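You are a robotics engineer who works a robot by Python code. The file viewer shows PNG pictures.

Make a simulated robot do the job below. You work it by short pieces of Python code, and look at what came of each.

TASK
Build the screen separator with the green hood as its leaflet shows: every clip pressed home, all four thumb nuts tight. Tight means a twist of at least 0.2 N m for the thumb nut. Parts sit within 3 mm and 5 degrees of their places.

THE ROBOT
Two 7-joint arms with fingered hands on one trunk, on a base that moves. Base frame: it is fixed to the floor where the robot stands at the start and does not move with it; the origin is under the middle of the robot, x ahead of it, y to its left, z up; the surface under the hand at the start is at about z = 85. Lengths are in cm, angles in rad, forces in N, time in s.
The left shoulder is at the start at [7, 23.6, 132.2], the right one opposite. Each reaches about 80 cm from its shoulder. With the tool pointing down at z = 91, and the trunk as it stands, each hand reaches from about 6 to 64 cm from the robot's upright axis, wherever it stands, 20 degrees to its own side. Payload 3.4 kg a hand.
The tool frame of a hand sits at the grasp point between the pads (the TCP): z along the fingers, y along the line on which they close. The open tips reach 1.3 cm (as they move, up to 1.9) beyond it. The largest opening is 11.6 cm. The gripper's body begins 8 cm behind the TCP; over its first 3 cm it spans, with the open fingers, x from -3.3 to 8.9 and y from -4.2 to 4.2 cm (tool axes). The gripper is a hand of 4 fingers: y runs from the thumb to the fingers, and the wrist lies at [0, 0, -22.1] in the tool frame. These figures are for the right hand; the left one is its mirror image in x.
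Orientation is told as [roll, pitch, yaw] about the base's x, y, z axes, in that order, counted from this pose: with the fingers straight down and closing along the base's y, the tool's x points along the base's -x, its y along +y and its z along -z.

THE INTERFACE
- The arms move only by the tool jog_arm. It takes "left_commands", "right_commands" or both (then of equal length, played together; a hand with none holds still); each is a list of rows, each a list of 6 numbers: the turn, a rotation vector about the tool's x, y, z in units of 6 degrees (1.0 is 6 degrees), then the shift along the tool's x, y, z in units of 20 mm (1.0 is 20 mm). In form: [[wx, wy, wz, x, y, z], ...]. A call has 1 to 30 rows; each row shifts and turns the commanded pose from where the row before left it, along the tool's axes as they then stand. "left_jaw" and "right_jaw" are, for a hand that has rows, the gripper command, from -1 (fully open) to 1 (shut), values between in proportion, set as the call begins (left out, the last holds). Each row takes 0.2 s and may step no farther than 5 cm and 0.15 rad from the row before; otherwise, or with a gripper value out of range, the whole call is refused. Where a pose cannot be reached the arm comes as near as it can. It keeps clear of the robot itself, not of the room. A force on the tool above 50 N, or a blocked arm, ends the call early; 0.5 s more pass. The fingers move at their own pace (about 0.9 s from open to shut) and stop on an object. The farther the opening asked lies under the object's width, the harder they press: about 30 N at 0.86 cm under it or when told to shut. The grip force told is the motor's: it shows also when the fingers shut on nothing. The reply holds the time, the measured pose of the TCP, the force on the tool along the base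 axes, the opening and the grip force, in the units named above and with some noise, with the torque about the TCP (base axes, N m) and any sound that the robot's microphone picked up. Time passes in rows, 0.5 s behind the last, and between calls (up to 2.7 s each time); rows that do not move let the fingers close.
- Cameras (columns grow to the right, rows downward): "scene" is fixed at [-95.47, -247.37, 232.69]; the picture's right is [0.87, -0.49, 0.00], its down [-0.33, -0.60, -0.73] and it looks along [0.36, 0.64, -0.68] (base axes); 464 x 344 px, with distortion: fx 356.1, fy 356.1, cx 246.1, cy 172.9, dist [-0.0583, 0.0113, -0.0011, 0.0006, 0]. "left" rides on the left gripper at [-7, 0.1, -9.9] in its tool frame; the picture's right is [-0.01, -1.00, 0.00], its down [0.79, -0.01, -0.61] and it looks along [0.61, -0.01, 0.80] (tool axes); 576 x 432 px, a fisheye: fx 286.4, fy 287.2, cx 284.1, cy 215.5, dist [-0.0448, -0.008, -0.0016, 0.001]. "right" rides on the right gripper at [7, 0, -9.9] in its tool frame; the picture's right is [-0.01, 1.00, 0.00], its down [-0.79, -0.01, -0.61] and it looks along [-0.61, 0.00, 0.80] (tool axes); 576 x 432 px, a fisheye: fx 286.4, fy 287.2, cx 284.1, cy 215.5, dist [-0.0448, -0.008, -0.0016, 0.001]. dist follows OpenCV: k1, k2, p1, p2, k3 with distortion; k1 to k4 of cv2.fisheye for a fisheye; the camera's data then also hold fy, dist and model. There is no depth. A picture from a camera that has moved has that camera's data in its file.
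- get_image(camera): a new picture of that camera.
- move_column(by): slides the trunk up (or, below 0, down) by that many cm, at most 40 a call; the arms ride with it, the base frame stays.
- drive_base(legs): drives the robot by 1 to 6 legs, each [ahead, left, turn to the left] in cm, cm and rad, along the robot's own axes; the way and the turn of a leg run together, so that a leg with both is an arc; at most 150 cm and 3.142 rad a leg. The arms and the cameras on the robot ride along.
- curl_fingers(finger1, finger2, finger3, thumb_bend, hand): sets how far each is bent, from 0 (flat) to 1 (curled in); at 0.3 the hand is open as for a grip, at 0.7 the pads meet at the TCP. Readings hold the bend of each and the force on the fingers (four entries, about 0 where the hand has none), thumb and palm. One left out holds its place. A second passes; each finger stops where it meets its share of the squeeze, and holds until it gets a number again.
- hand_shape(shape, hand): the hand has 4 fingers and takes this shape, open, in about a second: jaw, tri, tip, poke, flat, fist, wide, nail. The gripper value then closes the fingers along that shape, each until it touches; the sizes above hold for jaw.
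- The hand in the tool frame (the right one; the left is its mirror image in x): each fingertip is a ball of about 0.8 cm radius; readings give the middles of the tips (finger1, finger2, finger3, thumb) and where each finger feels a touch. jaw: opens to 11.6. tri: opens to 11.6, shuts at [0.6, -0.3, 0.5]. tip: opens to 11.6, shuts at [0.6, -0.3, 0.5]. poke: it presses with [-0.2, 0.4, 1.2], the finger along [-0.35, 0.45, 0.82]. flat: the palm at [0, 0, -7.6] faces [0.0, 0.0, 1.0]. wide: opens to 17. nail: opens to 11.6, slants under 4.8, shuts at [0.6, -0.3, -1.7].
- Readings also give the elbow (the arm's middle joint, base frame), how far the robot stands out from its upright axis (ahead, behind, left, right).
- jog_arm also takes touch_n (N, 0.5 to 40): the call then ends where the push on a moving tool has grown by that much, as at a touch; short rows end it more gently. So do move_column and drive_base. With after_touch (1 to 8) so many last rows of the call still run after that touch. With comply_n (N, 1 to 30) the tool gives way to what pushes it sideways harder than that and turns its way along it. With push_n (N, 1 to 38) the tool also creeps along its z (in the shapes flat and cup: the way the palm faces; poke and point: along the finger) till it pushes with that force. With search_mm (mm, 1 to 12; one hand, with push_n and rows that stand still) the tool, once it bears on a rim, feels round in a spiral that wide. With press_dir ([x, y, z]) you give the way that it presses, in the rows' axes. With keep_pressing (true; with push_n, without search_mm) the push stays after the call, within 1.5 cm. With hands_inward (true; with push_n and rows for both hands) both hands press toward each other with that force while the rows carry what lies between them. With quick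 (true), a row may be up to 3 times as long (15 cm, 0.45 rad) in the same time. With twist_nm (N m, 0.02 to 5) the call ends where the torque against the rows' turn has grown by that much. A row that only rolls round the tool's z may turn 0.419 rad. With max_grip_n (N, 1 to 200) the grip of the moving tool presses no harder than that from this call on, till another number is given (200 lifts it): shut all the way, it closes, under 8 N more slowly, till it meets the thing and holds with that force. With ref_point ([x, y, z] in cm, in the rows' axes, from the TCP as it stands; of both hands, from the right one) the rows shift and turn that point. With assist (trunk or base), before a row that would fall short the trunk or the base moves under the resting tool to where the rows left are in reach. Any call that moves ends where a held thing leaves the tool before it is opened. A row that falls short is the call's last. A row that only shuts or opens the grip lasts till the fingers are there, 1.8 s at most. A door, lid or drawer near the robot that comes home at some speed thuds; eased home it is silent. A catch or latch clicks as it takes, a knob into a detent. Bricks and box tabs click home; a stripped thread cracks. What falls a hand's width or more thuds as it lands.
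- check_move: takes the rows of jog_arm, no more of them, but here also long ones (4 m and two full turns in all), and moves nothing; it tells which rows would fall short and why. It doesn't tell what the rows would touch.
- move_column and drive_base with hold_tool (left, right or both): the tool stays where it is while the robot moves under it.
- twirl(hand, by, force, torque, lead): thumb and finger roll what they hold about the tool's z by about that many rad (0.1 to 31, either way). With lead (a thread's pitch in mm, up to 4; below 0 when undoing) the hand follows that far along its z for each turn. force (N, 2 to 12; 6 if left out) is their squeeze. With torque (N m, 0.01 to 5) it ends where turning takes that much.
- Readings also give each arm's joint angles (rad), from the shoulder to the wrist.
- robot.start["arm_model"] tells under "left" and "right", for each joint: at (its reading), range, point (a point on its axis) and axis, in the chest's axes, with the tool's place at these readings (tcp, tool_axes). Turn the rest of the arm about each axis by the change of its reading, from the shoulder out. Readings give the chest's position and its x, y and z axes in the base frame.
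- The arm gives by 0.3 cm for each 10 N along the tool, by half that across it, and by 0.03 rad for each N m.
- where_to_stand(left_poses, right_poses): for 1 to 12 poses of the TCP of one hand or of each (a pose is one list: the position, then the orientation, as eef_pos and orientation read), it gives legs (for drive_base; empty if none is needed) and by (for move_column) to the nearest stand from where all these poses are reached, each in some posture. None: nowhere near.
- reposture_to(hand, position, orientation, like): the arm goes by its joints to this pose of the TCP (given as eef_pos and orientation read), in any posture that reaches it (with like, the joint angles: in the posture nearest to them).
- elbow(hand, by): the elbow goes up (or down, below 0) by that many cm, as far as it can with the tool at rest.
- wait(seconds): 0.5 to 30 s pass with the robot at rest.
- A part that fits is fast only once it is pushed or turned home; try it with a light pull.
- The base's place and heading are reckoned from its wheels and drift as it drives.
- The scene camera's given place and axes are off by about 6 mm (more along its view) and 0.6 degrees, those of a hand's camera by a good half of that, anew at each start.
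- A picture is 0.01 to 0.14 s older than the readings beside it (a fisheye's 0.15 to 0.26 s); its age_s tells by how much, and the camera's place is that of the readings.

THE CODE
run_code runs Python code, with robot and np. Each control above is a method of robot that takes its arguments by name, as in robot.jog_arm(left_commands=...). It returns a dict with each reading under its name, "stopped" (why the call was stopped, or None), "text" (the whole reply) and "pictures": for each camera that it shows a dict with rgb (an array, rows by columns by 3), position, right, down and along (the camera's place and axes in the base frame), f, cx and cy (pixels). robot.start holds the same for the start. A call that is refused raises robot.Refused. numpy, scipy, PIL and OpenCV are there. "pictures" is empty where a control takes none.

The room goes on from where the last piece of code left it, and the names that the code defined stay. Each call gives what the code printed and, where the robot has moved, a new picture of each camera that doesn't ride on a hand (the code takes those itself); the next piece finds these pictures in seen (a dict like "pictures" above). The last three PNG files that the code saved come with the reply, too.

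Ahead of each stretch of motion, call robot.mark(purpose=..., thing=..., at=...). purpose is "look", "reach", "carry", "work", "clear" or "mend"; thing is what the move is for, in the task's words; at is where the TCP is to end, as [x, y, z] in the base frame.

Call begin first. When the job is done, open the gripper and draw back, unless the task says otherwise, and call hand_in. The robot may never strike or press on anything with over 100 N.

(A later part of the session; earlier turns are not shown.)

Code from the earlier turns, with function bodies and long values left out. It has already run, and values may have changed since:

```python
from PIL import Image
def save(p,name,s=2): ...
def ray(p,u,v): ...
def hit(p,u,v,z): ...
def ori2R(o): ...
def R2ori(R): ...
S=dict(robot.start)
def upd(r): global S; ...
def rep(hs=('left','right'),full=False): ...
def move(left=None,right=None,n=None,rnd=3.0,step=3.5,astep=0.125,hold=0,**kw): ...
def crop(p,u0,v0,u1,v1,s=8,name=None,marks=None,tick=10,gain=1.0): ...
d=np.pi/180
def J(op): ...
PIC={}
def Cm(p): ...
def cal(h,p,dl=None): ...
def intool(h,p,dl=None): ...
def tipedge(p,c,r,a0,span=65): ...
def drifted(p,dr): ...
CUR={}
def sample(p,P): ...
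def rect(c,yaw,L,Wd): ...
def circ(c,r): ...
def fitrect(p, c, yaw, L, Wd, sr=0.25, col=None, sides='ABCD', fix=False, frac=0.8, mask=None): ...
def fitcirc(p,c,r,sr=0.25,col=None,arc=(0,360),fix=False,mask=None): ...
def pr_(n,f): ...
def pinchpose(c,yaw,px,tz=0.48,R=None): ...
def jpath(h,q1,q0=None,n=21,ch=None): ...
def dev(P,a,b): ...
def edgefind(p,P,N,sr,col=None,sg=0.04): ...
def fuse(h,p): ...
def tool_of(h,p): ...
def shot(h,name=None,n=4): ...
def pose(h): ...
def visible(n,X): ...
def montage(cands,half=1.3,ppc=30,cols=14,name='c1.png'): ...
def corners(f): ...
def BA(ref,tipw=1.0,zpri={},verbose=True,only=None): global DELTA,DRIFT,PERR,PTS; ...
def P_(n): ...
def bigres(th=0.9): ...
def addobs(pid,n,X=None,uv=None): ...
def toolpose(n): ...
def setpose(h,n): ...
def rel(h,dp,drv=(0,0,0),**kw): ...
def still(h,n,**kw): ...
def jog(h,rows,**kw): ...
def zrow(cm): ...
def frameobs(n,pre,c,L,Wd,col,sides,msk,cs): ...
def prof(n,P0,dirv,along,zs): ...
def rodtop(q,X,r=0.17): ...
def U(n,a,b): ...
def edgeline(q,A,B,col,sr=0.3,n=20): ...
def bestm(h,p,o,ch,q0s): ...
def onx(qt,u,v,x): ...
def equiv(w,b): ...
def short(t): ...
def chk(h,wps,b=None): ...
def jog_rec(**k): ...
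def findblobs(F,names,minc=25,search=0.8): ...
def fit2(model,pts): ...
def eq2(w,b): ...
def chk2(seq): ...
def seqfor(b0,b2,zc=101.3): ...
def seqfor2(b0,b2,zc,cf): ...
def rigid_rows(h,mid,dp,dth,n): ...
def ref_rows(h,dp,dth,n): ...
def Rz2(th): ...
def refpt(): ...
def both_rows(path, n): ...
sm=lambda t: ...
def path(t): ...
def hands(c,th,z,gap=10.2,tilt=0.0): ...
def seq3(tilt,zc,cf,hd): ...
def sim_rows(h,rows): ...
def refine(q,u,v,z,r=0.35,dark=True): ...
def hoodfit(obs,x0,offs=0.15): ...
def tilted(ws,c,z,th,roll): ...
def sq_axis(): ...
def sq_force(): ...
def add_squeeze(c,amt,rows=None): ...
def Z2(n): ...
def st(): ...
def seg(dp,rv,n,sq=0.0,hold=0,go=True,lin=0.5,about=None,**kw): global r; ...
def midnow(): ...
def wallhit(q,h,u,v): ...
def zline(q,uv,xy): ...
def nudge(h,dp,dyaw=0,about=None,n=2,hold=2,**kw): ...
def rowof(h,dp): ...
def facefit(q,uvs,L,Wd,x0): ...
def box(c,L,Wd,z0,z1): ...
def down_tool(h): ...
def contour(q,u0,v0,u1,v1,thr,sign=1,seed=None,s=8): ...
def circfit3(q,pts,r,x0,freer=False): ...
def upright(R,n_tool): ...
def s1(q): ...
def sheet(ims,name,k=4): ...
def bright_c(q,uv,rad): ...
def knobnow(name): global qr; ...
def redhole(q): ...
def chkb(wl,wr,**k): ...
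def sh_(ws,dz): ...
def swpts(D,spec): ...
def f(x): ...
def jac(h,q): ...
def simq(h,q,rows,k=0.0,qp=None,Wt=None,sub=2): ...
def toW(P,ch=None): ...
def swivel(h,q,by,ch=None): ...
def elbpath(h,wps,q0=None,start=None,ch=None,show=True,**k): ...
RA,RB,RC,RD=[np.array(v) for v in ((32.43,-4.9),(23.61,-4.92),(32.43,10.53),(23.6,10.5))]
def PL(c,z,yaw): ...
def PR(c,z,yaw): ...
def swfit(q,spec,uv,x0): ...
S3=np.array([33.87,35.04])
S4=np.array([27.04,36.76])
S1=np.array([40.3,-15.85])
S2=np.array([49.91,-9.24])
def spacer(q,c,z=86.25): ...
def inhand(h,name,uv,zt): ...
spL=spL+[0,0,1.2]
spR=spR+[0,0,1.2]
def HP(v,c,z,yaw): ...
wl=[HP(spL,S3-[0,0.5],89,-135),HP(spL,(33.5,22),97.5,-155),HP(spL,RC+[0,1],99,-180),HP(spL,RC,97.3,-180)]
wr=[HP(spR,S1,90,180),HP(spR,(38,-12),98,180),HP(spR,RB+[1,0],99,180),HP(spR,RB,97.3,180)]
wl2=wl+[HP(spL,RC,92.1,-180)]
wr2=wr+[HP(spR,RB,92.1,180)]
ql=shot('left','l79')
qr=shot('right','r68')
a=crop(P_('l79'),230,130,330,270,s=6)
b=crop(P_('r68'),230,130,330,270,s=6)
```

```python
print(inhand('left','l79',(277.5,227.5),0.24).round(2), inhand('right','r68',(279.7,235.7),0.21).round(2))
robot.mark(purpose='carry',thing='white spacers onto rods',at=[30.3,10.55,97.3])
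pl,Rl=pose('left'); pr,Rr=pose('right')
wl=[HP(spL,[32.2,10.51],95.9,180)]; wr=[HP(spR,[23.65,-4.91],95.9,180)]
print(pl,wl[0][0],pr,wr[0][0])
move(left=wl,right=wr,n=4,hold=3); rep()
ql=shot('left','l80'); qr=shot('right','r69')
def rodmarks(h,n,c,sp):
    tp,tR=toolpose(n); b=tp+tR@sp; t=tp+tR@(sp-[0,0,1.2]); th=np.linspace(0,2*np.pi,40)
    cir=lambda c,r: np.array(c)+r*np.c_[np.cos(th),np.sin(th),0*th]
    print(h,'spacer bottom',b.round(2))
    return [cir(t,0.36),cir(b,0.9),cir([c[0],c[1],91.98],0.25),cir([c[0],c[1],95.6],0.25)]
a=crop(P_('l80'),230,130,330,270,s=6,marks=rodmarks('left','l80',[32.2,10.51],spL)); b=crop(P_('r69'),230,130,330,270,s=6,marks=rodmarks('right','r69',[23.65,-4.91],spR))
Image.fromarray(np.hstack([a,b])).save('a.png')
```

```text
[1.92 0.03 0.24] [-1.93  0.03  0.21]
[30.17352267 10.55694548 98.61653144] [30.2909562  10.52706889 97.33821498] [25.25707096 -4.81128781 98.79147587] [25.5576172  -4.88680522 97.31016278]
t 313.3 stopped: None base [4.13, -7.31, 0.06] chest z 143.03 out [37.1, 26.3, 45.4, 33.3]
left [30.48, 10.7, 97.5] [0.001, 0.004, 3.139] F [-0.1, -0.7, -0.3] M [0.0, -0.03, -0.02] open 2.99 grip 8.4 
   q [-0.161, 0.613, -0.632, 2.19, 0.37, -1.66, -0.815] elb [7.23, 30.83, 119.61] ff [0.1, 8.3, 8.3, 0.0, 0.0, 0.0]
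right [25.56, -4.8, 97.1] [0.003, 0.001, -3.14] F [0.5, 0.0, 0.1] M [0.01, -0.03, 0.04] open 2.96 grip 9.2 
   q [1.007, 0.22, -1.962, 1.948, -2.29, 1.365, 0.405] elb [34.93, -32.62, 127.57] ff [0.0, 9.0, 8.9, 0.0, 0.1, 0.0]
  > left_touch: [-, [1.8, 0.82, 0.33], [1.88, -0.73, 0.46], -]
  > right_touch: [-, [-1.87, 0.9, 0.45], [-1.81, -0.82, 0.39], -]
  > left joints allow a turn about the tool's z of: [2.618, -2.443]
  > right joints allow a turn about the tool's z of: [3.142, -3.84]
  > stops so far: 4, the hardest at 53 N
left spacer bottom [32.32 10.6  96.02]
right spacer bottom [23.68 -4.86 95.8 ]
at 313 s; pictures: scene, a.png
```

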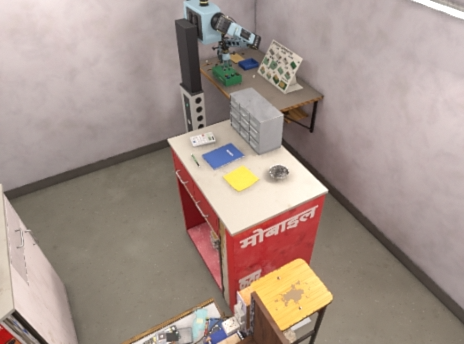

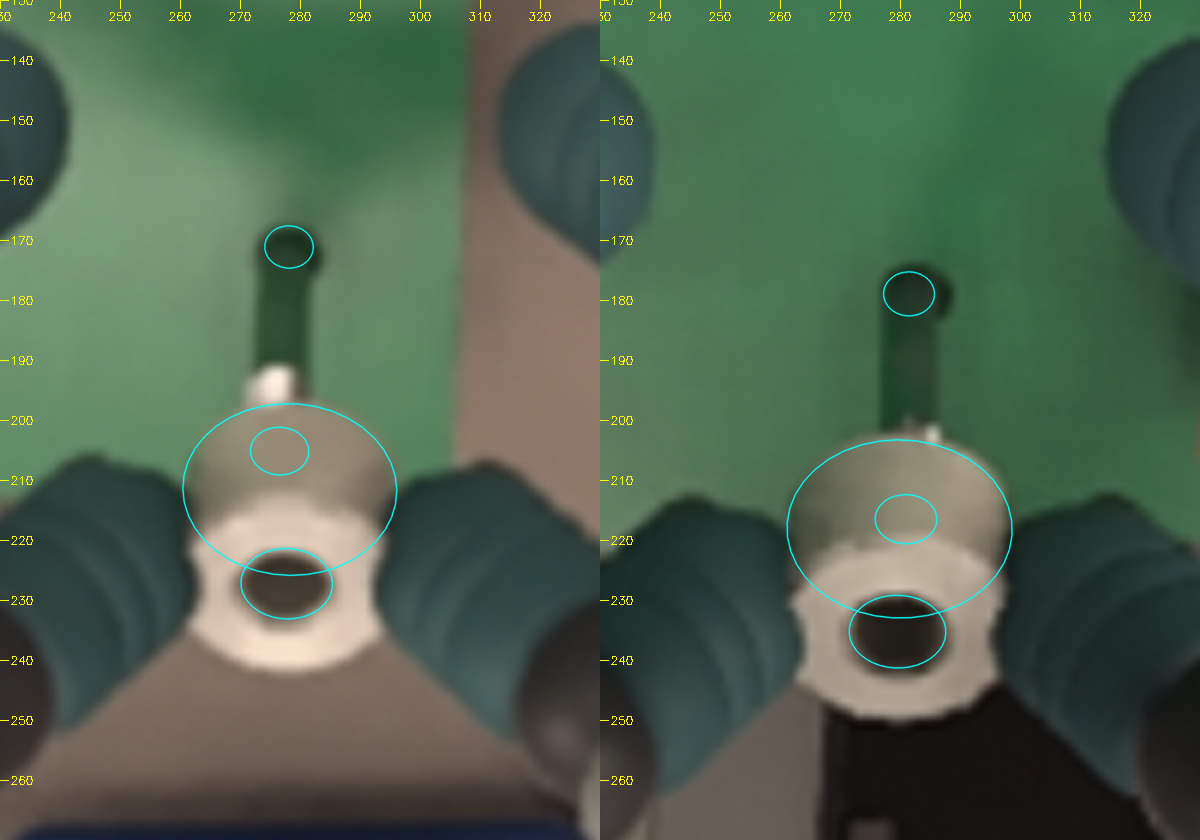

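```python
robot.mark(purpose='carry',thing='white spacers down the rods',at=[30.3,10.55,93.5])
wl=[HP(spL,[32.24,10.52],95.8,180),HP(spL,[32.24,10.52],94.9,180)]; wr=[HP(spR,[23.66,-4.91],95.7,180),HP(spR,[23.66,-4.91],94.8,180)]
move(left=wl,right=wr,n=5,rnd=0.1,hold=2,touch_n=3); rep()
ql=shot('left','l81'); qr=shot('right','r70')
a=crop(P_('l81'),230,130,330,270,s=6,marks=rodmarks('left','l81',[32.2,10.51],spL)); b=crop(P_('r70'),230,130,330,270,s=6,marks=rodmarks('right','r70',[23.65,-4.91],spR))
Image.fromarray(np.hstack([a,b])).save('a.png')
```

```text
t 314.5 stopped: stopped in row 3 (right hand): the force on the tool changed by as much as was asked; the commanded pose now lies on the row's line, as far along as the tool got base [4.13, -7.31, 0.06] chest z 143.03 out [37.1, 26.3, 45.2, 33.3]
left [30.42, 10.6, 97.31] [-0.004, -0.007, -3.136] F [0.3, -0.7, 0.8] M [-0.04, -0.04, -0.01] open 2.99 grip 9.0 
   q [-0.155, 0.604, -0.634, 2.176, 0.37, -1.663, -0.81] elb [7.39, 30.8, 119.47] ff [0.0, 8.8, 8.5, 0.0, 0.0, 0.0]
right [25.69, -4.8, 97.18] [0.003, -0.001, -3.14] F [1.9, -0.3, 1.5] M [-0.04, 0.08, 0.04] open 2.96 grip 9.8 
   q [1.007, 0.22, -1.962, 1.943, -2.288, 1.361, 0.401] elb [34.93, -32.62, 127.57] ff [0.0, 10.3, 9.8, 0.0, 0.1, 0.0]
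  > left_touch: [-, [1.82, 0.86, 0.38], [1.93, -0.75, 0.34], -]
  > right_touch: [-, [-1.9, 0.78, 0.44], [-1.82, -0.74, 0.41], -]
  > left joints allow a turn about the tool's z of: [2.618, -2.443]
  > right joints allow a turn about the tool's z of: [3.142, -3.84]
  > stops so far: 4, the hardest at 53 N
  > stopped in row 3 (right hand): the force on the tool changed by as much as was asked; the commanded pose now lies on the row's line, as far along as the tool got
left spacer bottom [32.33 10.6  95.79]
right spacer bottom [23.77 -4.84 95.77]
at 314 s; pictures: scene, a.png
```

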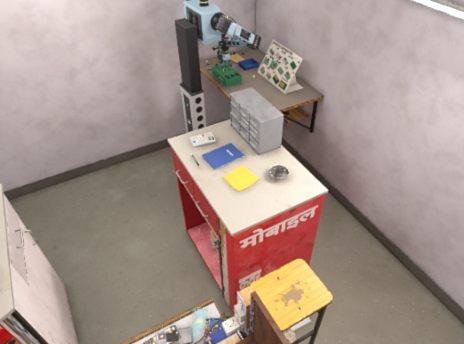

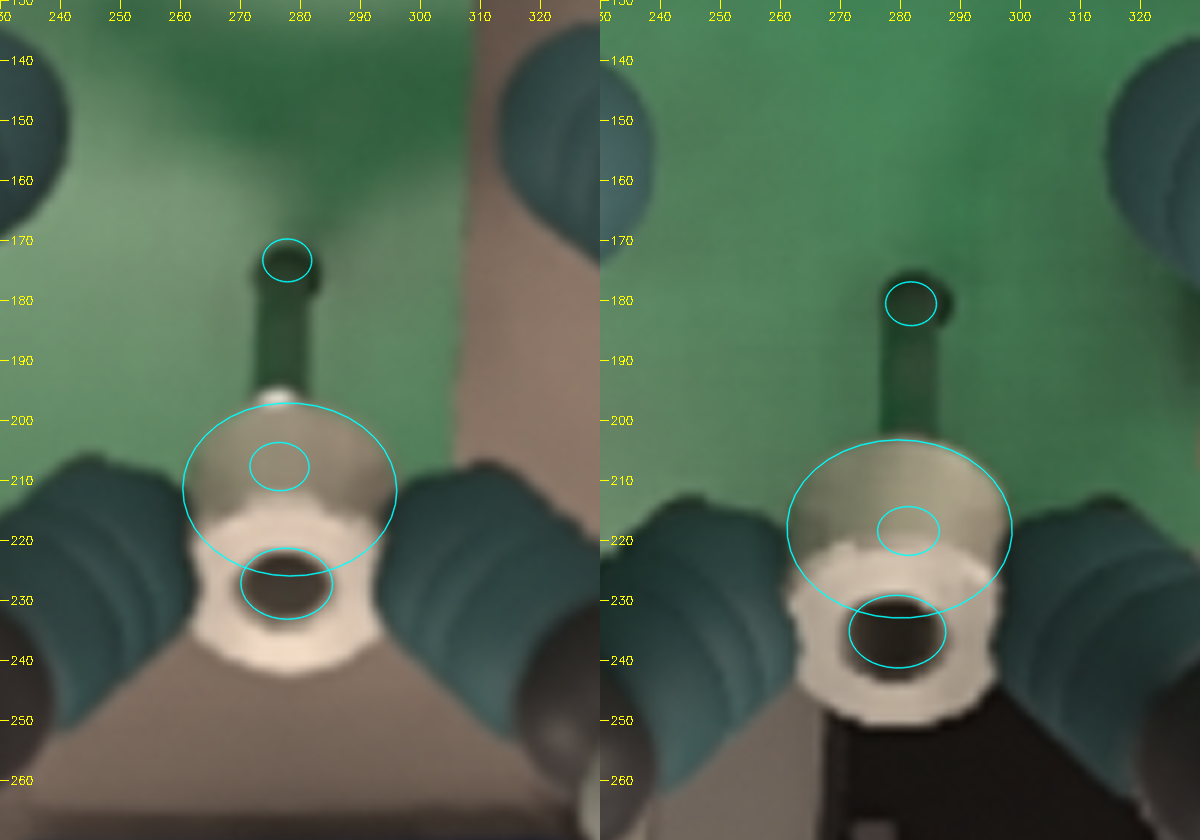

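```python
def rows_w(h,dps): 
    R=pose(h)[1]; return [[0,0,0]+list(R.T@np.array(dp,float)/2) for dp in dps]
L=rows_w('left',[[-0.02,-0.08,0],[0,0,-0.3],[0,0,-0.3],[0,0,-0.4],[0,0,0],[0,0,0]])
Rr_=rows_w('right',[[0.1,-0.07,0.03],[0,0,-0.3],[0,0,-0.3],[0,0,-0.4],[0,0,0],[0,0,0]])
upd(robot.jog_arm(left_commands=L,right_commands=Rr_,touch_n=4)); rep()
ql=shot('left','l82'); qr=shot('right','r71')
a=crop(P_('l82'),230,130,330,270,s=6,marks=rodmarks('left','l82',[32.2,10.51],spL)); b=crop(P_('r71'),230,130,330,270,s=6,marks=rodmarks('right','r71',[23.65,-4.91],spR))
Image.fromarray(np.hstack([a,b])).save('a.png')
```

```text
t 315.8 stopped: stopped in row 4 (right hand): the force on the tool changed by as much as was asked; the commanded pose now lies on the row's line, as far along as the tool got base [4.13, -7.31, 0.06] chest z 143.03 out [37.0, 26.3, 45.1, 33.3]
left [30.49, 10.52, 96.99] [-0.004, -0.007, -3.136] F [0.7, -0.5, -0.5] M [0.02, -0.01, -0.01] open 2.99 grip 8.3 
   q [-0.154, 0.6, -0.642, 2.169, 0.365, -1.658, -0.808] elb [7.55, 30.57, 119.64] ff [0.0, 8.6, 8.6, 0.0, 0.0, 0.0]
right [25.71, -4.79, 96.98] [0.003, 0.001, -3.14] F [-1.7, 1.1, -0.8] M [0.03, 0.01, 0.0] open 2.96 grip 9.9 
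   q [1.005, 0.22, -1.962, 1.941, -2.292, 1.36, 0.4] elb [35.16, -32.87, 127.5] ff [0.1, 9.9, 9.8, 0.1, 0.1, 0.1]
  > left_touch: [-, [1.78, 0.8, 0.44], [1.9, -0.84, 0.38], -]
  > right_touch: [-, [-1.87, 0.79, 0.41], [-1.84, -0.82, 0.43], -]
  > left joints allow a turn about the tool's z of: [2.618, -2.443]
  > right joints allow a turn about the tool's z of: [3.142, -3.84]
  > stops so far: 4, the hardest at 53 N
  > stopped in row 4 (right hand): the force on the tool changed by as much as was asked; the commanded pose now lies on the row's line, as far along as the tool got
left spacer bottom [32.21 10.43 95.54]
right spacer bottom [23.84 -4.84 95.61]
at 316 s; pictures: scene, a.png
```

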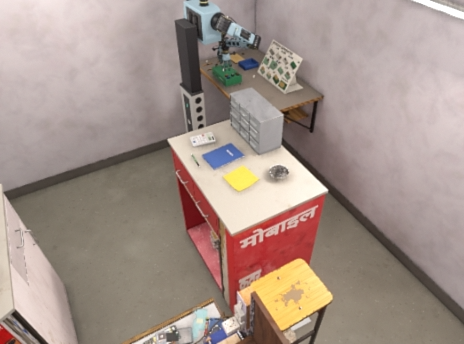

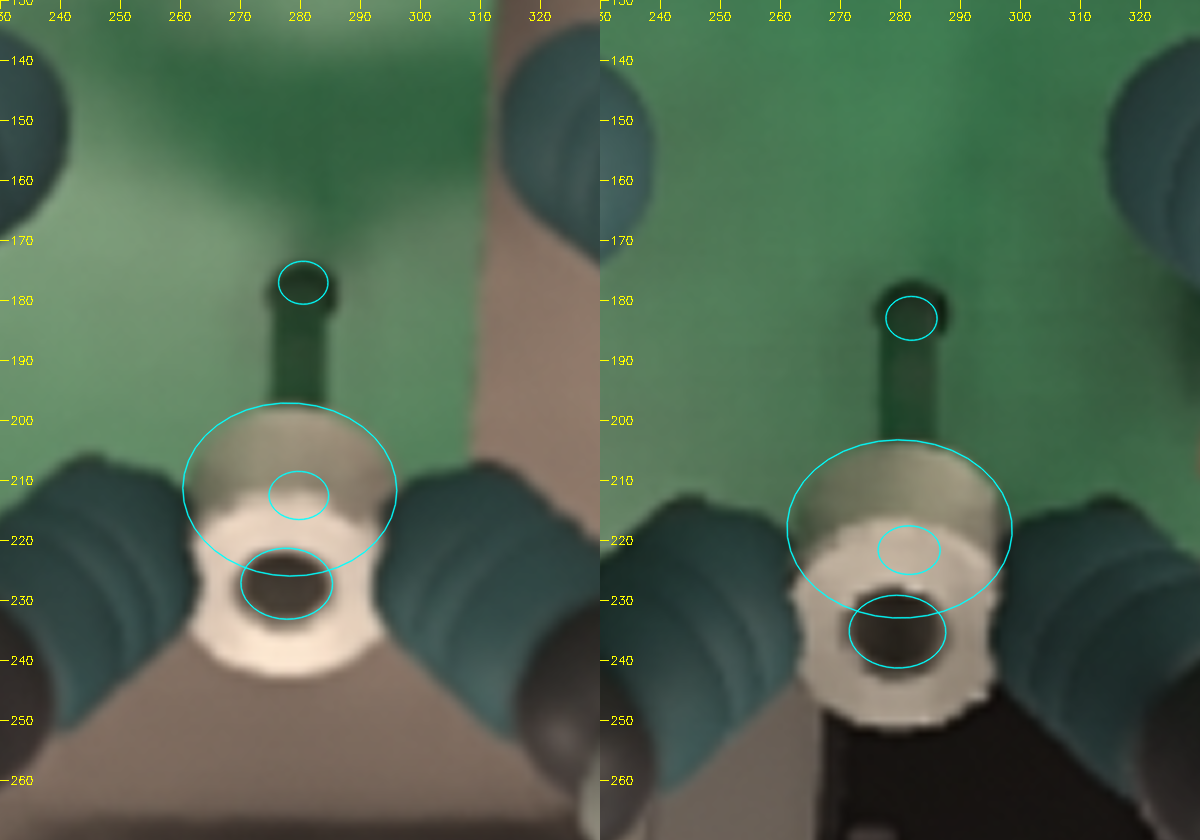

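```python
L=rows_w('left',[[0.1,0.03,0],[0,0,-0.3],[0,0,-0.3],[0,0,-0.4],[0,0,0],[0,0,0]])
Rr_=rows_w('right',[[-0.16,0.03,0.0],[0,0,-0.3],[0,0,-0.3],[0,0,-0.4],[0,0,0],[0,0,0]])
upd(robot.jog_arm(left_commands=L,right_commands=Rr_,touch_n=6)); rep()
ql=shot('left','l83'); qr=shot('right','r72')
a=crop(P_('l83'),230,130,330,270,s=6,marks=rodmarks('left','l83',[32.2,10.51],spL)); b=crop(P_('r72'),230,130,330,270,s=6,marks=rodmarks('right','r72',[23.65,-4.91],spR))
Image.fromarray(np.hstack([a,b])).save('a.png')
```

```text
t 317.1 stopped: None base [4.13, -7.31, 0.06] chest z 143.03 out [36.7, 26.3, 45.0, 33.1]
left [30.52, 10.45, 96.21] [-0.004, -0.007, -3.136] F [0.0, 0.9, 0.3] M [0.02, -0.02, 0.0] open 2.99 grip 8.8 
   q [-0.15, 0.595, -0.649, 2.135, 0.358, -1.63, -0.815] elb [7.53, 30.48, 119.31] ff [0.0, 8.6, 8.5, 0.0, 0.1, 0.0]
right [25.6, -4.9, 96.1] [0.003, 0.001, -3.14] F [-1.7, -1.0, 0.9] M [0.0, 0.01, -0.04] open 2.96 grip 9.9 
   q [0.99, 0.216, -1.977, 1.916, -2.309, 1.34, 0.398] elb [34.63, -32.68, 127.17] ff [0.0, 10.1, 9.9, 0.1, 0.1, 0.0]
  > left_touch: [-, [1.74, 0.85, 0.41], [1.91, -0.76, 0.44], -]
  > right_touch: [-, [-1.91, 0.73, 0.43], [-1.83, -0.81, 0.41], -]
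  > left joints allow a turn about the tool's z of: [2.618, -2.443]
  > right joints allow a turn about the tool's z of: [3.142, -3.84]
  > stops so far: 4, the hardest at 53 N
left spacer bottom [32.39 10.47 94.63]
right spacer bottom [23.69 -4.94 94.72]
at 317 s; pictures: scene, a.png
```

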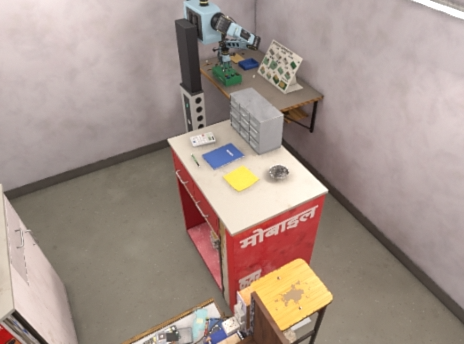

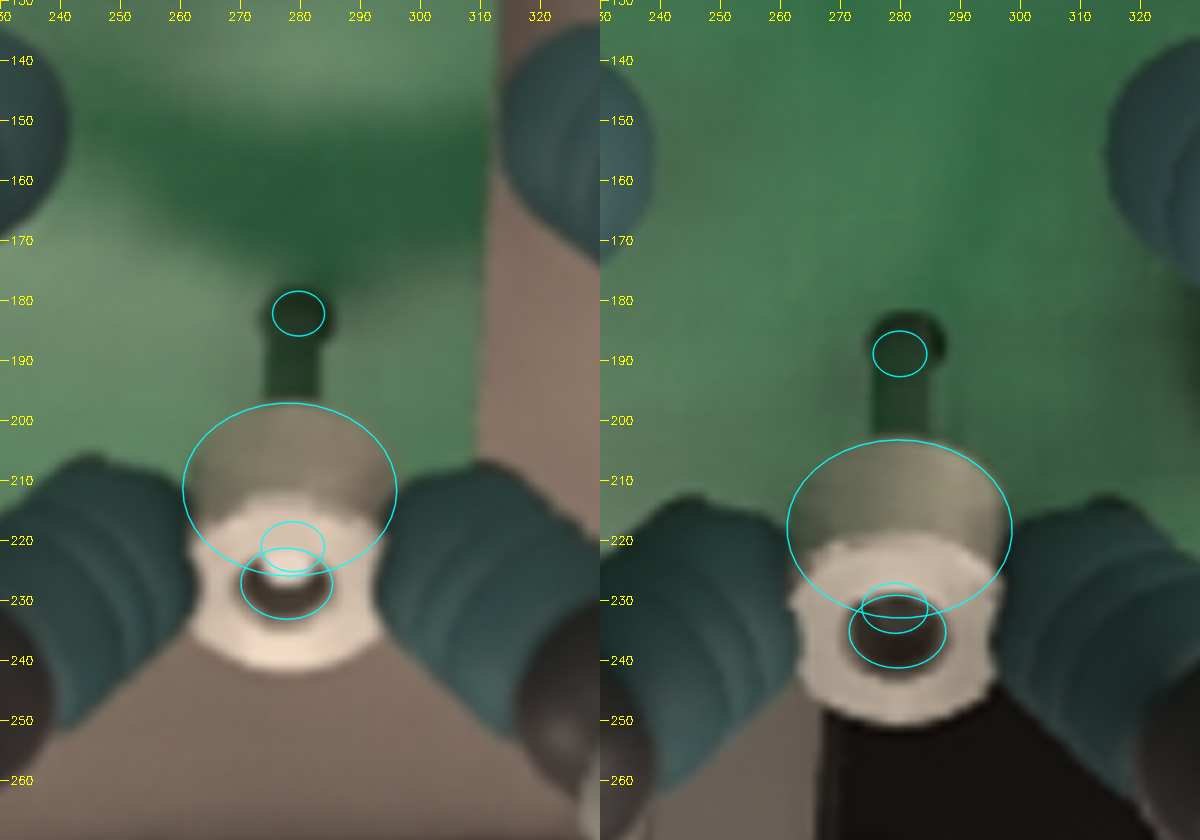

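```python
L=rows_w('left',[[0,0.03,-0.5],[0,0,-0.5],[0,0,-0.5],[0,0,-0.5],[0,0,-0.35],[0,0,-0.25],[0,0,0],[0,0,0]])
Rr_=rows_w('right',[[-0.06,-0.03,-0.5],[0,0,-0.5],[0,0,-0.5],[0,0,-0.5],[0,0,-0.35],[0,0,-0.28],[0,0,0],[0,0,0]])
upd(robot.jog_arm(left_commands=L,right_commands=Rr_,touch_n=6)); rep()
ql=shot('left','l84'); qr=shot('right','r73')
a=crop(P_('l84'),230,150,330,290,s=6,marks=rodmarks('left','l84',[32.3,10.51],spL)); b=crop(P_('r73'),230,150,330,290,s=6,marks=rodmarks('right','r73',[23.65,-4.91],spR))
Image.fromarray(np.hstack([a,b])).save('a.png')
```

```text
t 319.1 stopped: None base [4.13, -7.31, 0.06] chest z 143.04 out [36.0, 26.3, 44.7, 32.6]
left [30.45, 10.44, 93.56] [-0.002, -0.007, -3.136] F [0.3, 0.2, 0.8] M [0.0, -0.06, -0.01] open 2.99 grip 9.1 
   q [-0.157, 0.585, -0.67, 2.054, 0.337, -1.552, -0.827] elb [7.11, 30.05, 119.13] ff [0.1, 9.1, 8.8, 0.0, 0.0, 0.1]
right [25.59, -4.86, 93.51] [0.001, 0.001, -3.14] F [0.0, -0.2, 4.7] M [0.01, 0.01, 0.01] open 2.95 grip 10.4 
   q [0.949, 0.199, -2.005, 1.834, -2.344, 1.285, 0.38] elb [34.16, -32.33, 126.34] ff [0.5, 10.4, 9.8, 0.1, 1.0, 0.1]
  > left_touch: [-, [1.79, 0.75, 0.41], [1.91, -0.82, 0.34], -]
  > right_touch: [[1.71, 2.45, 1.37], [-1.89, 0.85, 0.4], [-1.83, -0.83, 0.39], [1.75, -2.35, 1.4]]
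  > left joints allow a turn about the tool's z of: [2.618, -2.443]
  > right joints allow a turn about the tool's z of: [3.142, -3.84]
  > stops so far: 4, the hardest at 53 N
left spacer bottom [32.34 10.43 92.07]
right spacer bottom [23.66 -4.87 92.1 ]
at 319 s; pictures: scene, a.png
```

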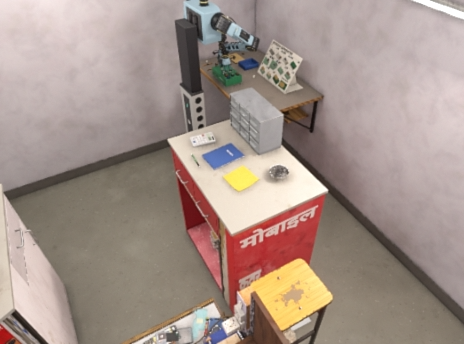

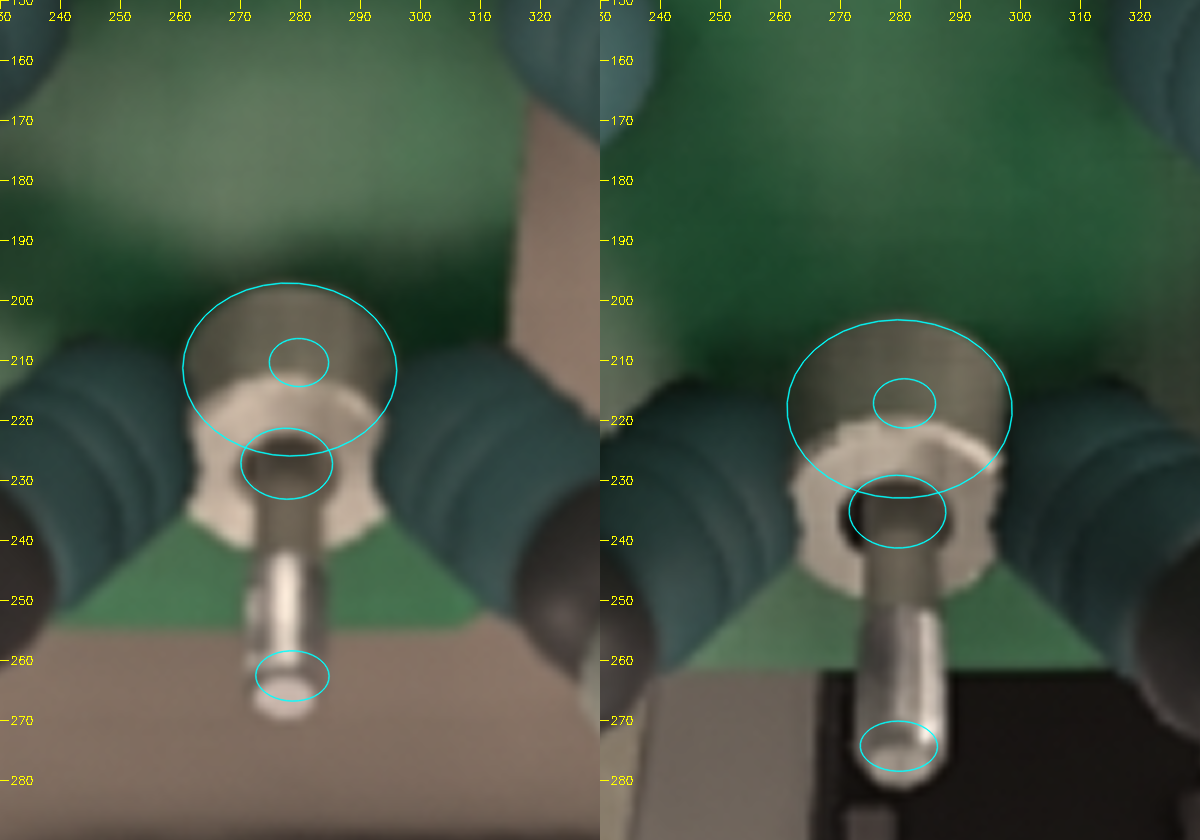

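```python
RC=np.array([32.35,10.48]); RB=np.array([23.65,-4.89])
pl,Rl=pose('left'); pr,Rr=pose('right')
print(S2,S4, S['chest position'])
for yl in (-145,):
    wl=[(pl+[0,0,4.6],Rl),PL([28,24],98,-160),PL(S4,93,yl),PL(S4,89,yl)]
    wl_pick=[PL(S4,86.02,yl)]
    for yd in (-145,-110,-90):
        wl2=[PL(S4,92,yl),PL([25,20],99.5,(yl+yd)/2),PL(RD,98.5,yd),PL(RD,93.05,yd)]
        print(yd,chk('left',wl+wl_pick+wl2)); 
        q,E=elbpath('left',wl+wl_pick); q,E=elbpath('left',wl+wl_pick+wl2)
for yr in (-90,-120):
    wr=[(pr+[0,0,4.6],Rr),PR([40,-8],98,(yr-180)/2),PR(S2,93,yr),PR(S2,89,yr),PR(S2,86.02,yr)]
    wr2=[PR(S2,92,yr),PR([40,-7],99.5,yr),PR(RA,98.5,yr),PR(RA,93.05,yr)]
    print(yr,chk('right',wr+wr2)); elbpath('right',wr); elbpath('right',wr+wr2)
```

```text
[49.91 -9.24] [27.04 36.76] [4.21, -7.31, 143.04]
-145 OK
  elbow max y 38.6 end [  0.4  36.6 126.5] q [-0.6   0.85 -0.07  1.71  0.75 -1.02 -0.85] margin 0.20 j4
  elbow max y 38.6 end [ -0.4  29.8 121. ] q [-0.49  0.59 -0.63  2.22  0.12 -1.49 -0.21] margin 0.06 j4
-110 OK
  elbow max y 38.6 end [  0.4  36.6 126.5] q [-0.6   0.85 -0.07  1.71  0.75 -1.02 -0.85] margin 0.20 j4
  elbow max y 38.6 end [ -2.2  26.  120. ] q [-0.55  0.43 -0.53  2.2   0.04 -1.52  0.26] margin 0.07 j4
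-90 OK
  elbow max y 38.6 end [  0.4  36.6 126.5] q [-0.6   0.85 -0.07  1.71  0.75 -1.02 -0.85] margin 0.20 j4
  elbow max y 38.6 end [ -3.1  23.5 119.6] q [-0.58  0.33 -0.47  2.19 -0.01 -1.54  0.51] margin 0.08 j4
-90 OK
  elbow max y -25.8 end [ 34.5 -25.8 127.6] q [ 1.01 -0.03 -1.98  0.75 -1.73  0.91 -2.13] margin 0.37 j2
  elbow max y -26.7 end [ 37.1 -28.6 131.4] q [ 1.18  0.07 -2.12  1.64 -2.06  1.07 -1.28] margin 0.41 j2
-120 OK
  elbow max y -25.3 end [ 34.1 -25.3 127.2] q [ 0.98 -0.04 -1.92  0.67 -1.75  0.93 -1.68] margin 0.36 j2
  elbow max y -26.3 end [ 36.7 -29.6 130.6] q [ 1.15  0.11 -2.06  1.62 -2.08  1.11 -0.81] margin 0.40 j2
at 319 s; pictures: scene
```

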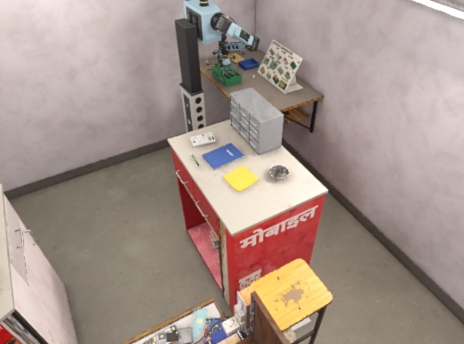

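```python
for yl,mid in ((-152,[PL([28,24],98,-165)]),(-152,[PL([31,17],98,-170),PL([28.5,28],91.5,-155)]),(-28,[PL([29,22],98,-100)]),(-28,[PL([31,17],98,-120),PL([28.5,28],92.5,-50)])):
    for zh in (93,90):
        wl=[(pl+[0,0,4.6],Rl)]+mid+[PL(S4,zh,yl),PL(S4,88.5,yl),PL(S4,86.02,yl)]
        print(yl,len(mid),zh,chk('left',wl)); q,E=elbpath('left',wl)
        print('     ',E[::3].round(0).tolist())
```

```text
-152 1 93 OK
  elbow max y 39.4 end [  0.9  37.4 127.2] q [-0.6   0.9  -0.1   1.7   0.78 -0.98 -0.94] margin 0.20 j4
      [[7.0, 30.0, 119.0], [5.0, 33.0, 122.0], [1.0, 39.0, 129.0], [-1.0, 39.0, 131.0], [1.0, 38.0, 128.0]]
-152 1 90 OK
  elbow max y 39.0 end [  0.8  37.3 127.1] q [-0.6   0.89 -0.1   1.7   0.78 -0.99 -0.94] margin 0.20 j4
      [[7.0, 30.0, 119.0], [5.0, 34.0, 122.0], [1.0, 39.0, 129.0], [-0.0, 39.0, 130.0], [1.0, 37.0, 127.0]]
-152 2 93 OK
  elbow max y 39.2 end [  0.9  37.5 127.2] q [-0.6   0.9  -0.1   1.7   0.78 -0.98 -0.94] margin 0.25 j4
      [[7.0, 30.0, 119.0], [5.0, 33.0, 122.0], [1.0, 36.0, 126.0], [-0.0, 39.0, 130.0], [1.0, 38.0, 128.0]]
-152 2 90 OK
  elbow max y 38.4 end [  0.8  37.3 127.1] q [-0.6   0.89 -0.09  1.7   0.77 -0.99 -0.94] margin 0.25 j4
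      [[7.0, 30.0, 119.0], [5.0, 33.0, 122.0], [1.0, 37.0, 126.0], [-0.0, 38.0, 129.0], [1.0, 37.0, 127.0]]
-28 1 93 OK
  elbow max y 30.8 end [  2.7  21.8 116.9] q [-0.34  0.16  0.43  1.64  0.28 -1.39  0.6 ] margin 0.24 j4
      [[7.0, 30.0, 119.0], [6.0, 31.0, 120.0], [4.0, 30.0, 120.0], [1.0, 29.0, 120.0], [-1.0, 28.0, 120.0], [-2.0, 26.0, 120.0], [-2.0, 24.0, 119.0], [-0.0, 22.0, 118.0], [2.0, 22.0, 117.0]]
-28 1 90 OK
  elbow max y 30.8 end [  2.7  21.9 116.9] q [-0.34  0.16  0.43  1.64  0.29 -1.39  0.61] margin 0.24 j4
      [[7.0, 30.0, 119.0], [6.0, 31.0, 120.0], [4.0, 30.0, 120.0], [1.0, 29.0, 120.0], [-1.0, 28.0, 120.0], [-2.0, 25.0, 120.0], [-2.0, 24.0, 119.0], [-0.0, 22.0, 118.0], [2.0, 22.0, 117.0]]
-28 2 93 OK
  elbow max y 30.8 end [  2.8  21.6 116.8] q [-0.34  0.15  0.44  1.64  0.27 -1.39  0.6 ] margin 0.27 j4
      [[7.0, 30.0, 119.0], [7.0, 31.0, 119.0], [4.0, 30.0, 119.0], [2.0, 28.0, 119.0], [0.0, 26.0, 119.0], [-1.0, 24.0, 119.0], [-1.0, 22.0, 118.0], [-0.0, 21.0, 118.0], [2.0, 22.0, 117.0]]
-28 2 90 OK
  elbow max y 30.8 end [  2.8  21.6 116.9] q [-0.34  0.15  0.43  1.64  0.28 -1.39  0.6 ] margin 0.27 j4
      [[7.0, 30.0, 119.0], [7.0, 31.0, 119.0], [4.0, 30.0, 119.0], [2.0, 28.0, 119.0], [0.0, 26.0, 119.0], [-1.0, 24.0, 119.0], [-1.0, 22.0, 118.0], [0.0, 21.0, 118.0], [2.0, 22.0, 117.0]]
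at 319 s; pictures: scene
```

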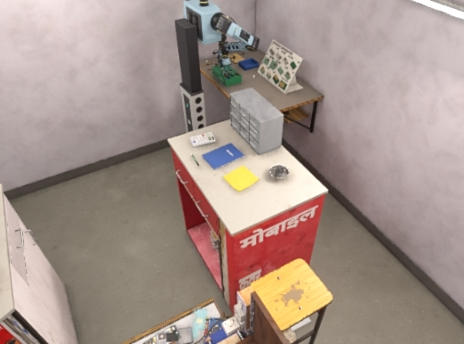

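```python
pl,Rl=pose('left'); pr,Rr=pose('right'); pr=pr-[0,0,0.12]; CUR['right']=(pr,Rr,S['time'])
wl=[(pl+[0,0,4.8],Rl),PL([29.5,22],98,-100),PL(S4,92,-26),PL(S4,88.6,-26)]
wr=[(pr+[0,0,4.9],Rr),PR([40,-8],98.3,-150),PR(S2,92,-120),PR(S2,88.6,-120)]
print(chkb(wl,wr)); elbpath('left',wl)
robot.mark(purpose='clear',thing='white spacers on rods C and B',at=list(wl[0][0]))
upd(robot.jog_arm(left_commands=[[0.]*6]*2+rows_w('left',[[0,0,1.2],[0,0,1.6],[0,0,1.4]]),right_commands=[[0.]*6]*2+rows_w('right',[[0,0,1.3],[0,0,1.6],[0,0,1.4]]),left_jaw=J(2.6),right_jaw=1-2.8/8.5)); rep()
ql=shot('left','l85'); qr=shot('right','r74')
Image.fromarray(np.hstack([crop(ql,200,120,360,290,s=4),crop(qr,200,120,360,290,s=4)])).save('a.png')
```

```text
(26, 'every row is in reach')
  elbow max y 30.8 end [  2.2  21.6 117. ] q [-0.36  0.15  0.46  1.74  0.28 -1.47  0.64] margin 0.25 j4
t 321.1 stopped: None base [4.13, -7.31, 0.06] chest z 143.03 out [37.2, 26.3, 45.4, 33.5]
left [30.44, 10.62, 97.7] [-0.004, -0.007, -3.136] F [-0.1, 0.4, -0.3] M [-0.03, 0.0, 0.04] open 2.4 grip 0.0 
   q [-0.147, 0.611, -0.641, 2.187, 0.379, -1.672, -0.799] elb [7.64, 30.86, 120.01] ff [0.1, 1.3, 1.3, 0.1, 0.0, 0.0]
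right [25.63, -4.86, 97.75] [0.003, 0.001, -3.14] F [-0.1, -0.8, 0.0] M [-0.02, -0.05, 0.0] open 2.63 grip 0.1 
   q [1.012, 0.227, -1.951, 1.965, -2.285, 1.377, 0.407] elb [35.26, -32.42, 127.82] ff [0.0, 0.2, 0.1, 0.1, 0.0, 0.0]
  > left_touch: [-, [1.79, 0.97, 0.37], [1.87, -0.8, 0.41], -]
  > left joints allow a turn about the tool's z of: [2.618, -2.443]
  > right joints allow a turn about the tool's z of: [3.142, -3.84]
  > stops so far: 4, the hardest at 53 N
at 321 s; pictures: scene, a.png
```

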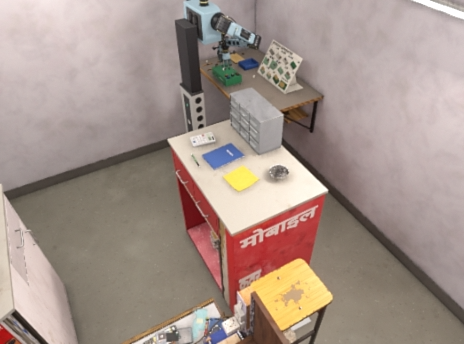

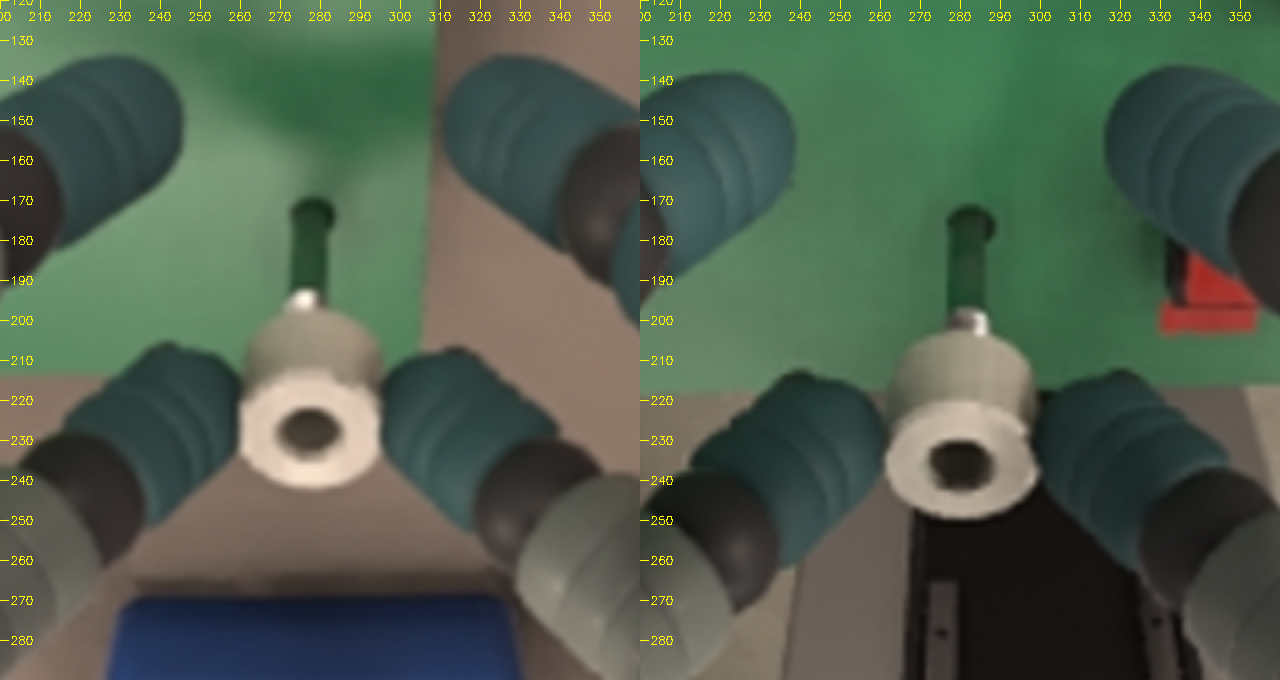

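```python
print(S['text'])
ql=shot('left','l85'); qr=shot('right','r74')
a=crop(P_('l85'),230,130,330,270,s=6,marks=rodmarks('left','l85',RC,spL)); b=crop(P_('r74'),230,130,330,270,s=6,marks=rodmarks('right','r74',RB,spR))
Image.fromarray(np.hstack([a,b])).save('a.png')
```

```text
time: 321.1
left_eef_pos: [30.44, 10.62, 97.7]
left_orientation: [-0.004, -0.007, -3.136]
left_force: [-0.1, 0.4, -0.3]
left_moment: [-0.03, 0.0, 0.04]
left_opening: 2.4
left_gripper_force: 0.0
left_shape: tip
left_bend: [0.61, 0.65, 0.66, 0.61]
left_finger forces: [0.1, 1.3, 1.3, 0.1, 0.0, 0.0]
left_fingertips: [[-1.89, 2.07, 0.38], [1.81, 1.49, 0.35], [1.9, -1.53, 0.39], [-1.92, -2.11, 0.51]]
left_touch: [-, [1.79, 0.97, 0.37], [1.87, -0.8, 0.41], -]
left_joint angles: [-0.147, 0.611, -0.641, 2.187, 0.379, -1.672, -0.799]
left_elbow: [7.64, 30.86, 120.01]
right_eef_pos: [25.63, -4.86, 97.75]
right_orientation: [0.003, 0.001, -3.14]
right_force: [-0.1, -0.8, 0.0]
right_moment: [-0.02, -0.05, 0.0]
right_opening: 2.63
right_gripper_force: 0.1
right_shape: wide
right_bend: [0.6, 0.64, 0.65, 0.6]
right_finger forces: [0.0, 0.2, 0.1, 0.1, 0.0, 0.0]
right_fingertips: [[2.01, 2.28, 0.5], [-1.96, 1.61, 0.42], [-1.91, -1.69, 0.39], [1.89, -2.29, 0.54]]
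right_joint angles: [1.012, 0.227, -1.951, 1.965, -2.285, 1.377, 0.407]
right_elbow: [35.26, -32.42, 127.82]
left joints allow a turn about the tool's z of: [2.618, -2.443]
right joints allow a turn about the tool's z of: [3.142, -3.84]
trunk travel left (down, up): [-93.7, 0.3]
robot x, y, heading: [4.13, -7.31, 0.06]
stands out: [37.2, 26.3, 45.4, 33.5]
chest position: [4.25, -7.27, 143.03]
chest axes: [[0.9983, 0.0586, -0.0016], [-0.0586, 0.9983, -0.0007], [0.0015, 0.0007, 1.0]]
stops so far: 4, the hardest at 53 N
left spacer bottom [32.29 10.6  96.19]
right spacer bottom [23.77 -4.97 96.37]
at 321 s; pictures: a.png
```

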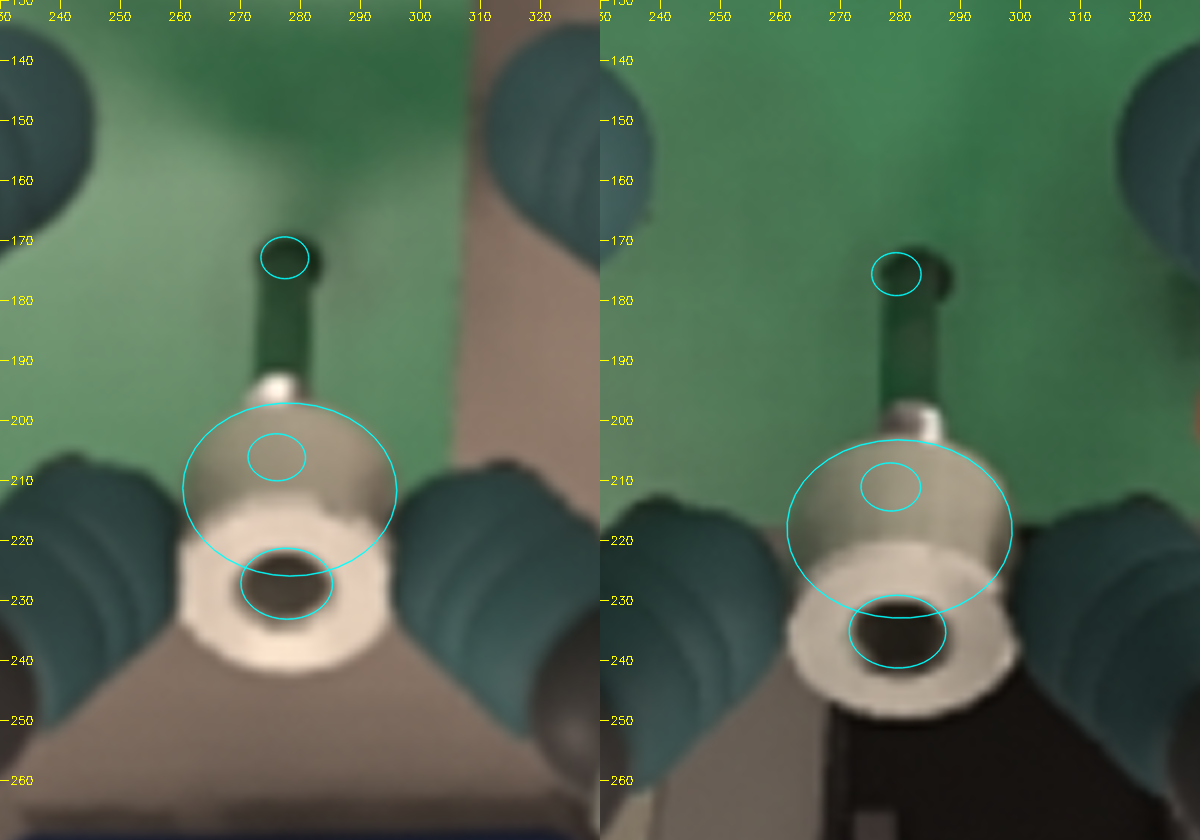

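```python
robot.mark(purpose='mend',thing='white spacers back down rods C and B',at=[30.45,10.5,93.6])
upd(robot.curl_fingers(finger2=0.75,finger3=0.75,hand='right')); upd(robot.curl_fingers(finger2=0.75,finger3=0.75,hand='left'))
L=rows_w('left',[[0.03,0,-0.3],[0,0,-0.25],[0,0,-0.25],[0,0,-0.3],[0,0,-0.5],[0,0,-0.5],[0,0,-0.5],[0,0,-0.5],[0,0,-0.5],[0,0,-0.4],[0,0,0]])
Rr_=rows_w('right',[[-0.03,-0.02,-0.4],[0,0,-0.25],[0,0,-0.25],[0,0,-0.3],[0,0,-0.5],[0,0,-0.5],[0,0,-0.5],[0,0,-0.5],[0,0,-0.45],[0,0,-0.4],[0,0,0]])
upd(robot.jog_arm(left_commands=L,right_commands=Rr_,touch_n=6)); rep()
ql=shot('left','l86'); qr=shot('right','r75')
a=crop(P_('l86'),230,150,330,290,s=6,marks=rodmarks('left','l86',RC,spL)); b=crop(P_('r75'),230,150,330,290,s=6,marks=rodmarks('right','r75',RB,spR))
Image.fromarray(np.hstack([a,b])).save('a.png')
```

```text
t 325.5 stopped: None base [4.13, -7.31, 0.06] chest z 143.03 out [36.1, 26.3, 44.8, 32.6]
left [30.45, 10.36, 93.84] [-0.004, -0.007, -3.136] F [0.3, -0.1, -1.1] M [0.04, -0.01, 0.06] open 2.71 grip 7.6 
   q [-0.15, 0.59, -0.679, 2.059, 0.34, -1.555, -0.819] elb [7.53, 30.24, 119.59] ff [0.0, 7.7, 7.8, 0.0, 0.1, 0.1]
right [25.5, -4.89, 93.81] [0.005, 0.001, -3.139] F [1.9, -0.6, -0.6] M [-0.05, -0.01, 0.05] open 3.05 grip 9.1 
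   q [0.949, 0.199, -2.0, 1.841, -2.34, 1.295, 0.38] elb [33.89, -32.29, 126.38] ff [0.0, 9.5, 8.9, 0.0, 0.1, 0.0]
  > left_touch: [-, [1.81, 0.82, 0.43], [1.93, -0.71, 0.39], -]
  > right_touch: [-, [-1.93, 0.9, 0.37], [-1.8, -0.75, 0.4], -]
  > left joints allow a turn about the tool's z of: [2.618, -2.443]
  > right joints allow a turn about the tool's z of: [3.142, -3.84]
  > stops so far: 4, the hardest at 53 N
left spacer bottom [32.35 10.37 92.28]
right spacer bottom [23.61 -4.89 92.39]
at 326 s; pictures: scene, a.png
```

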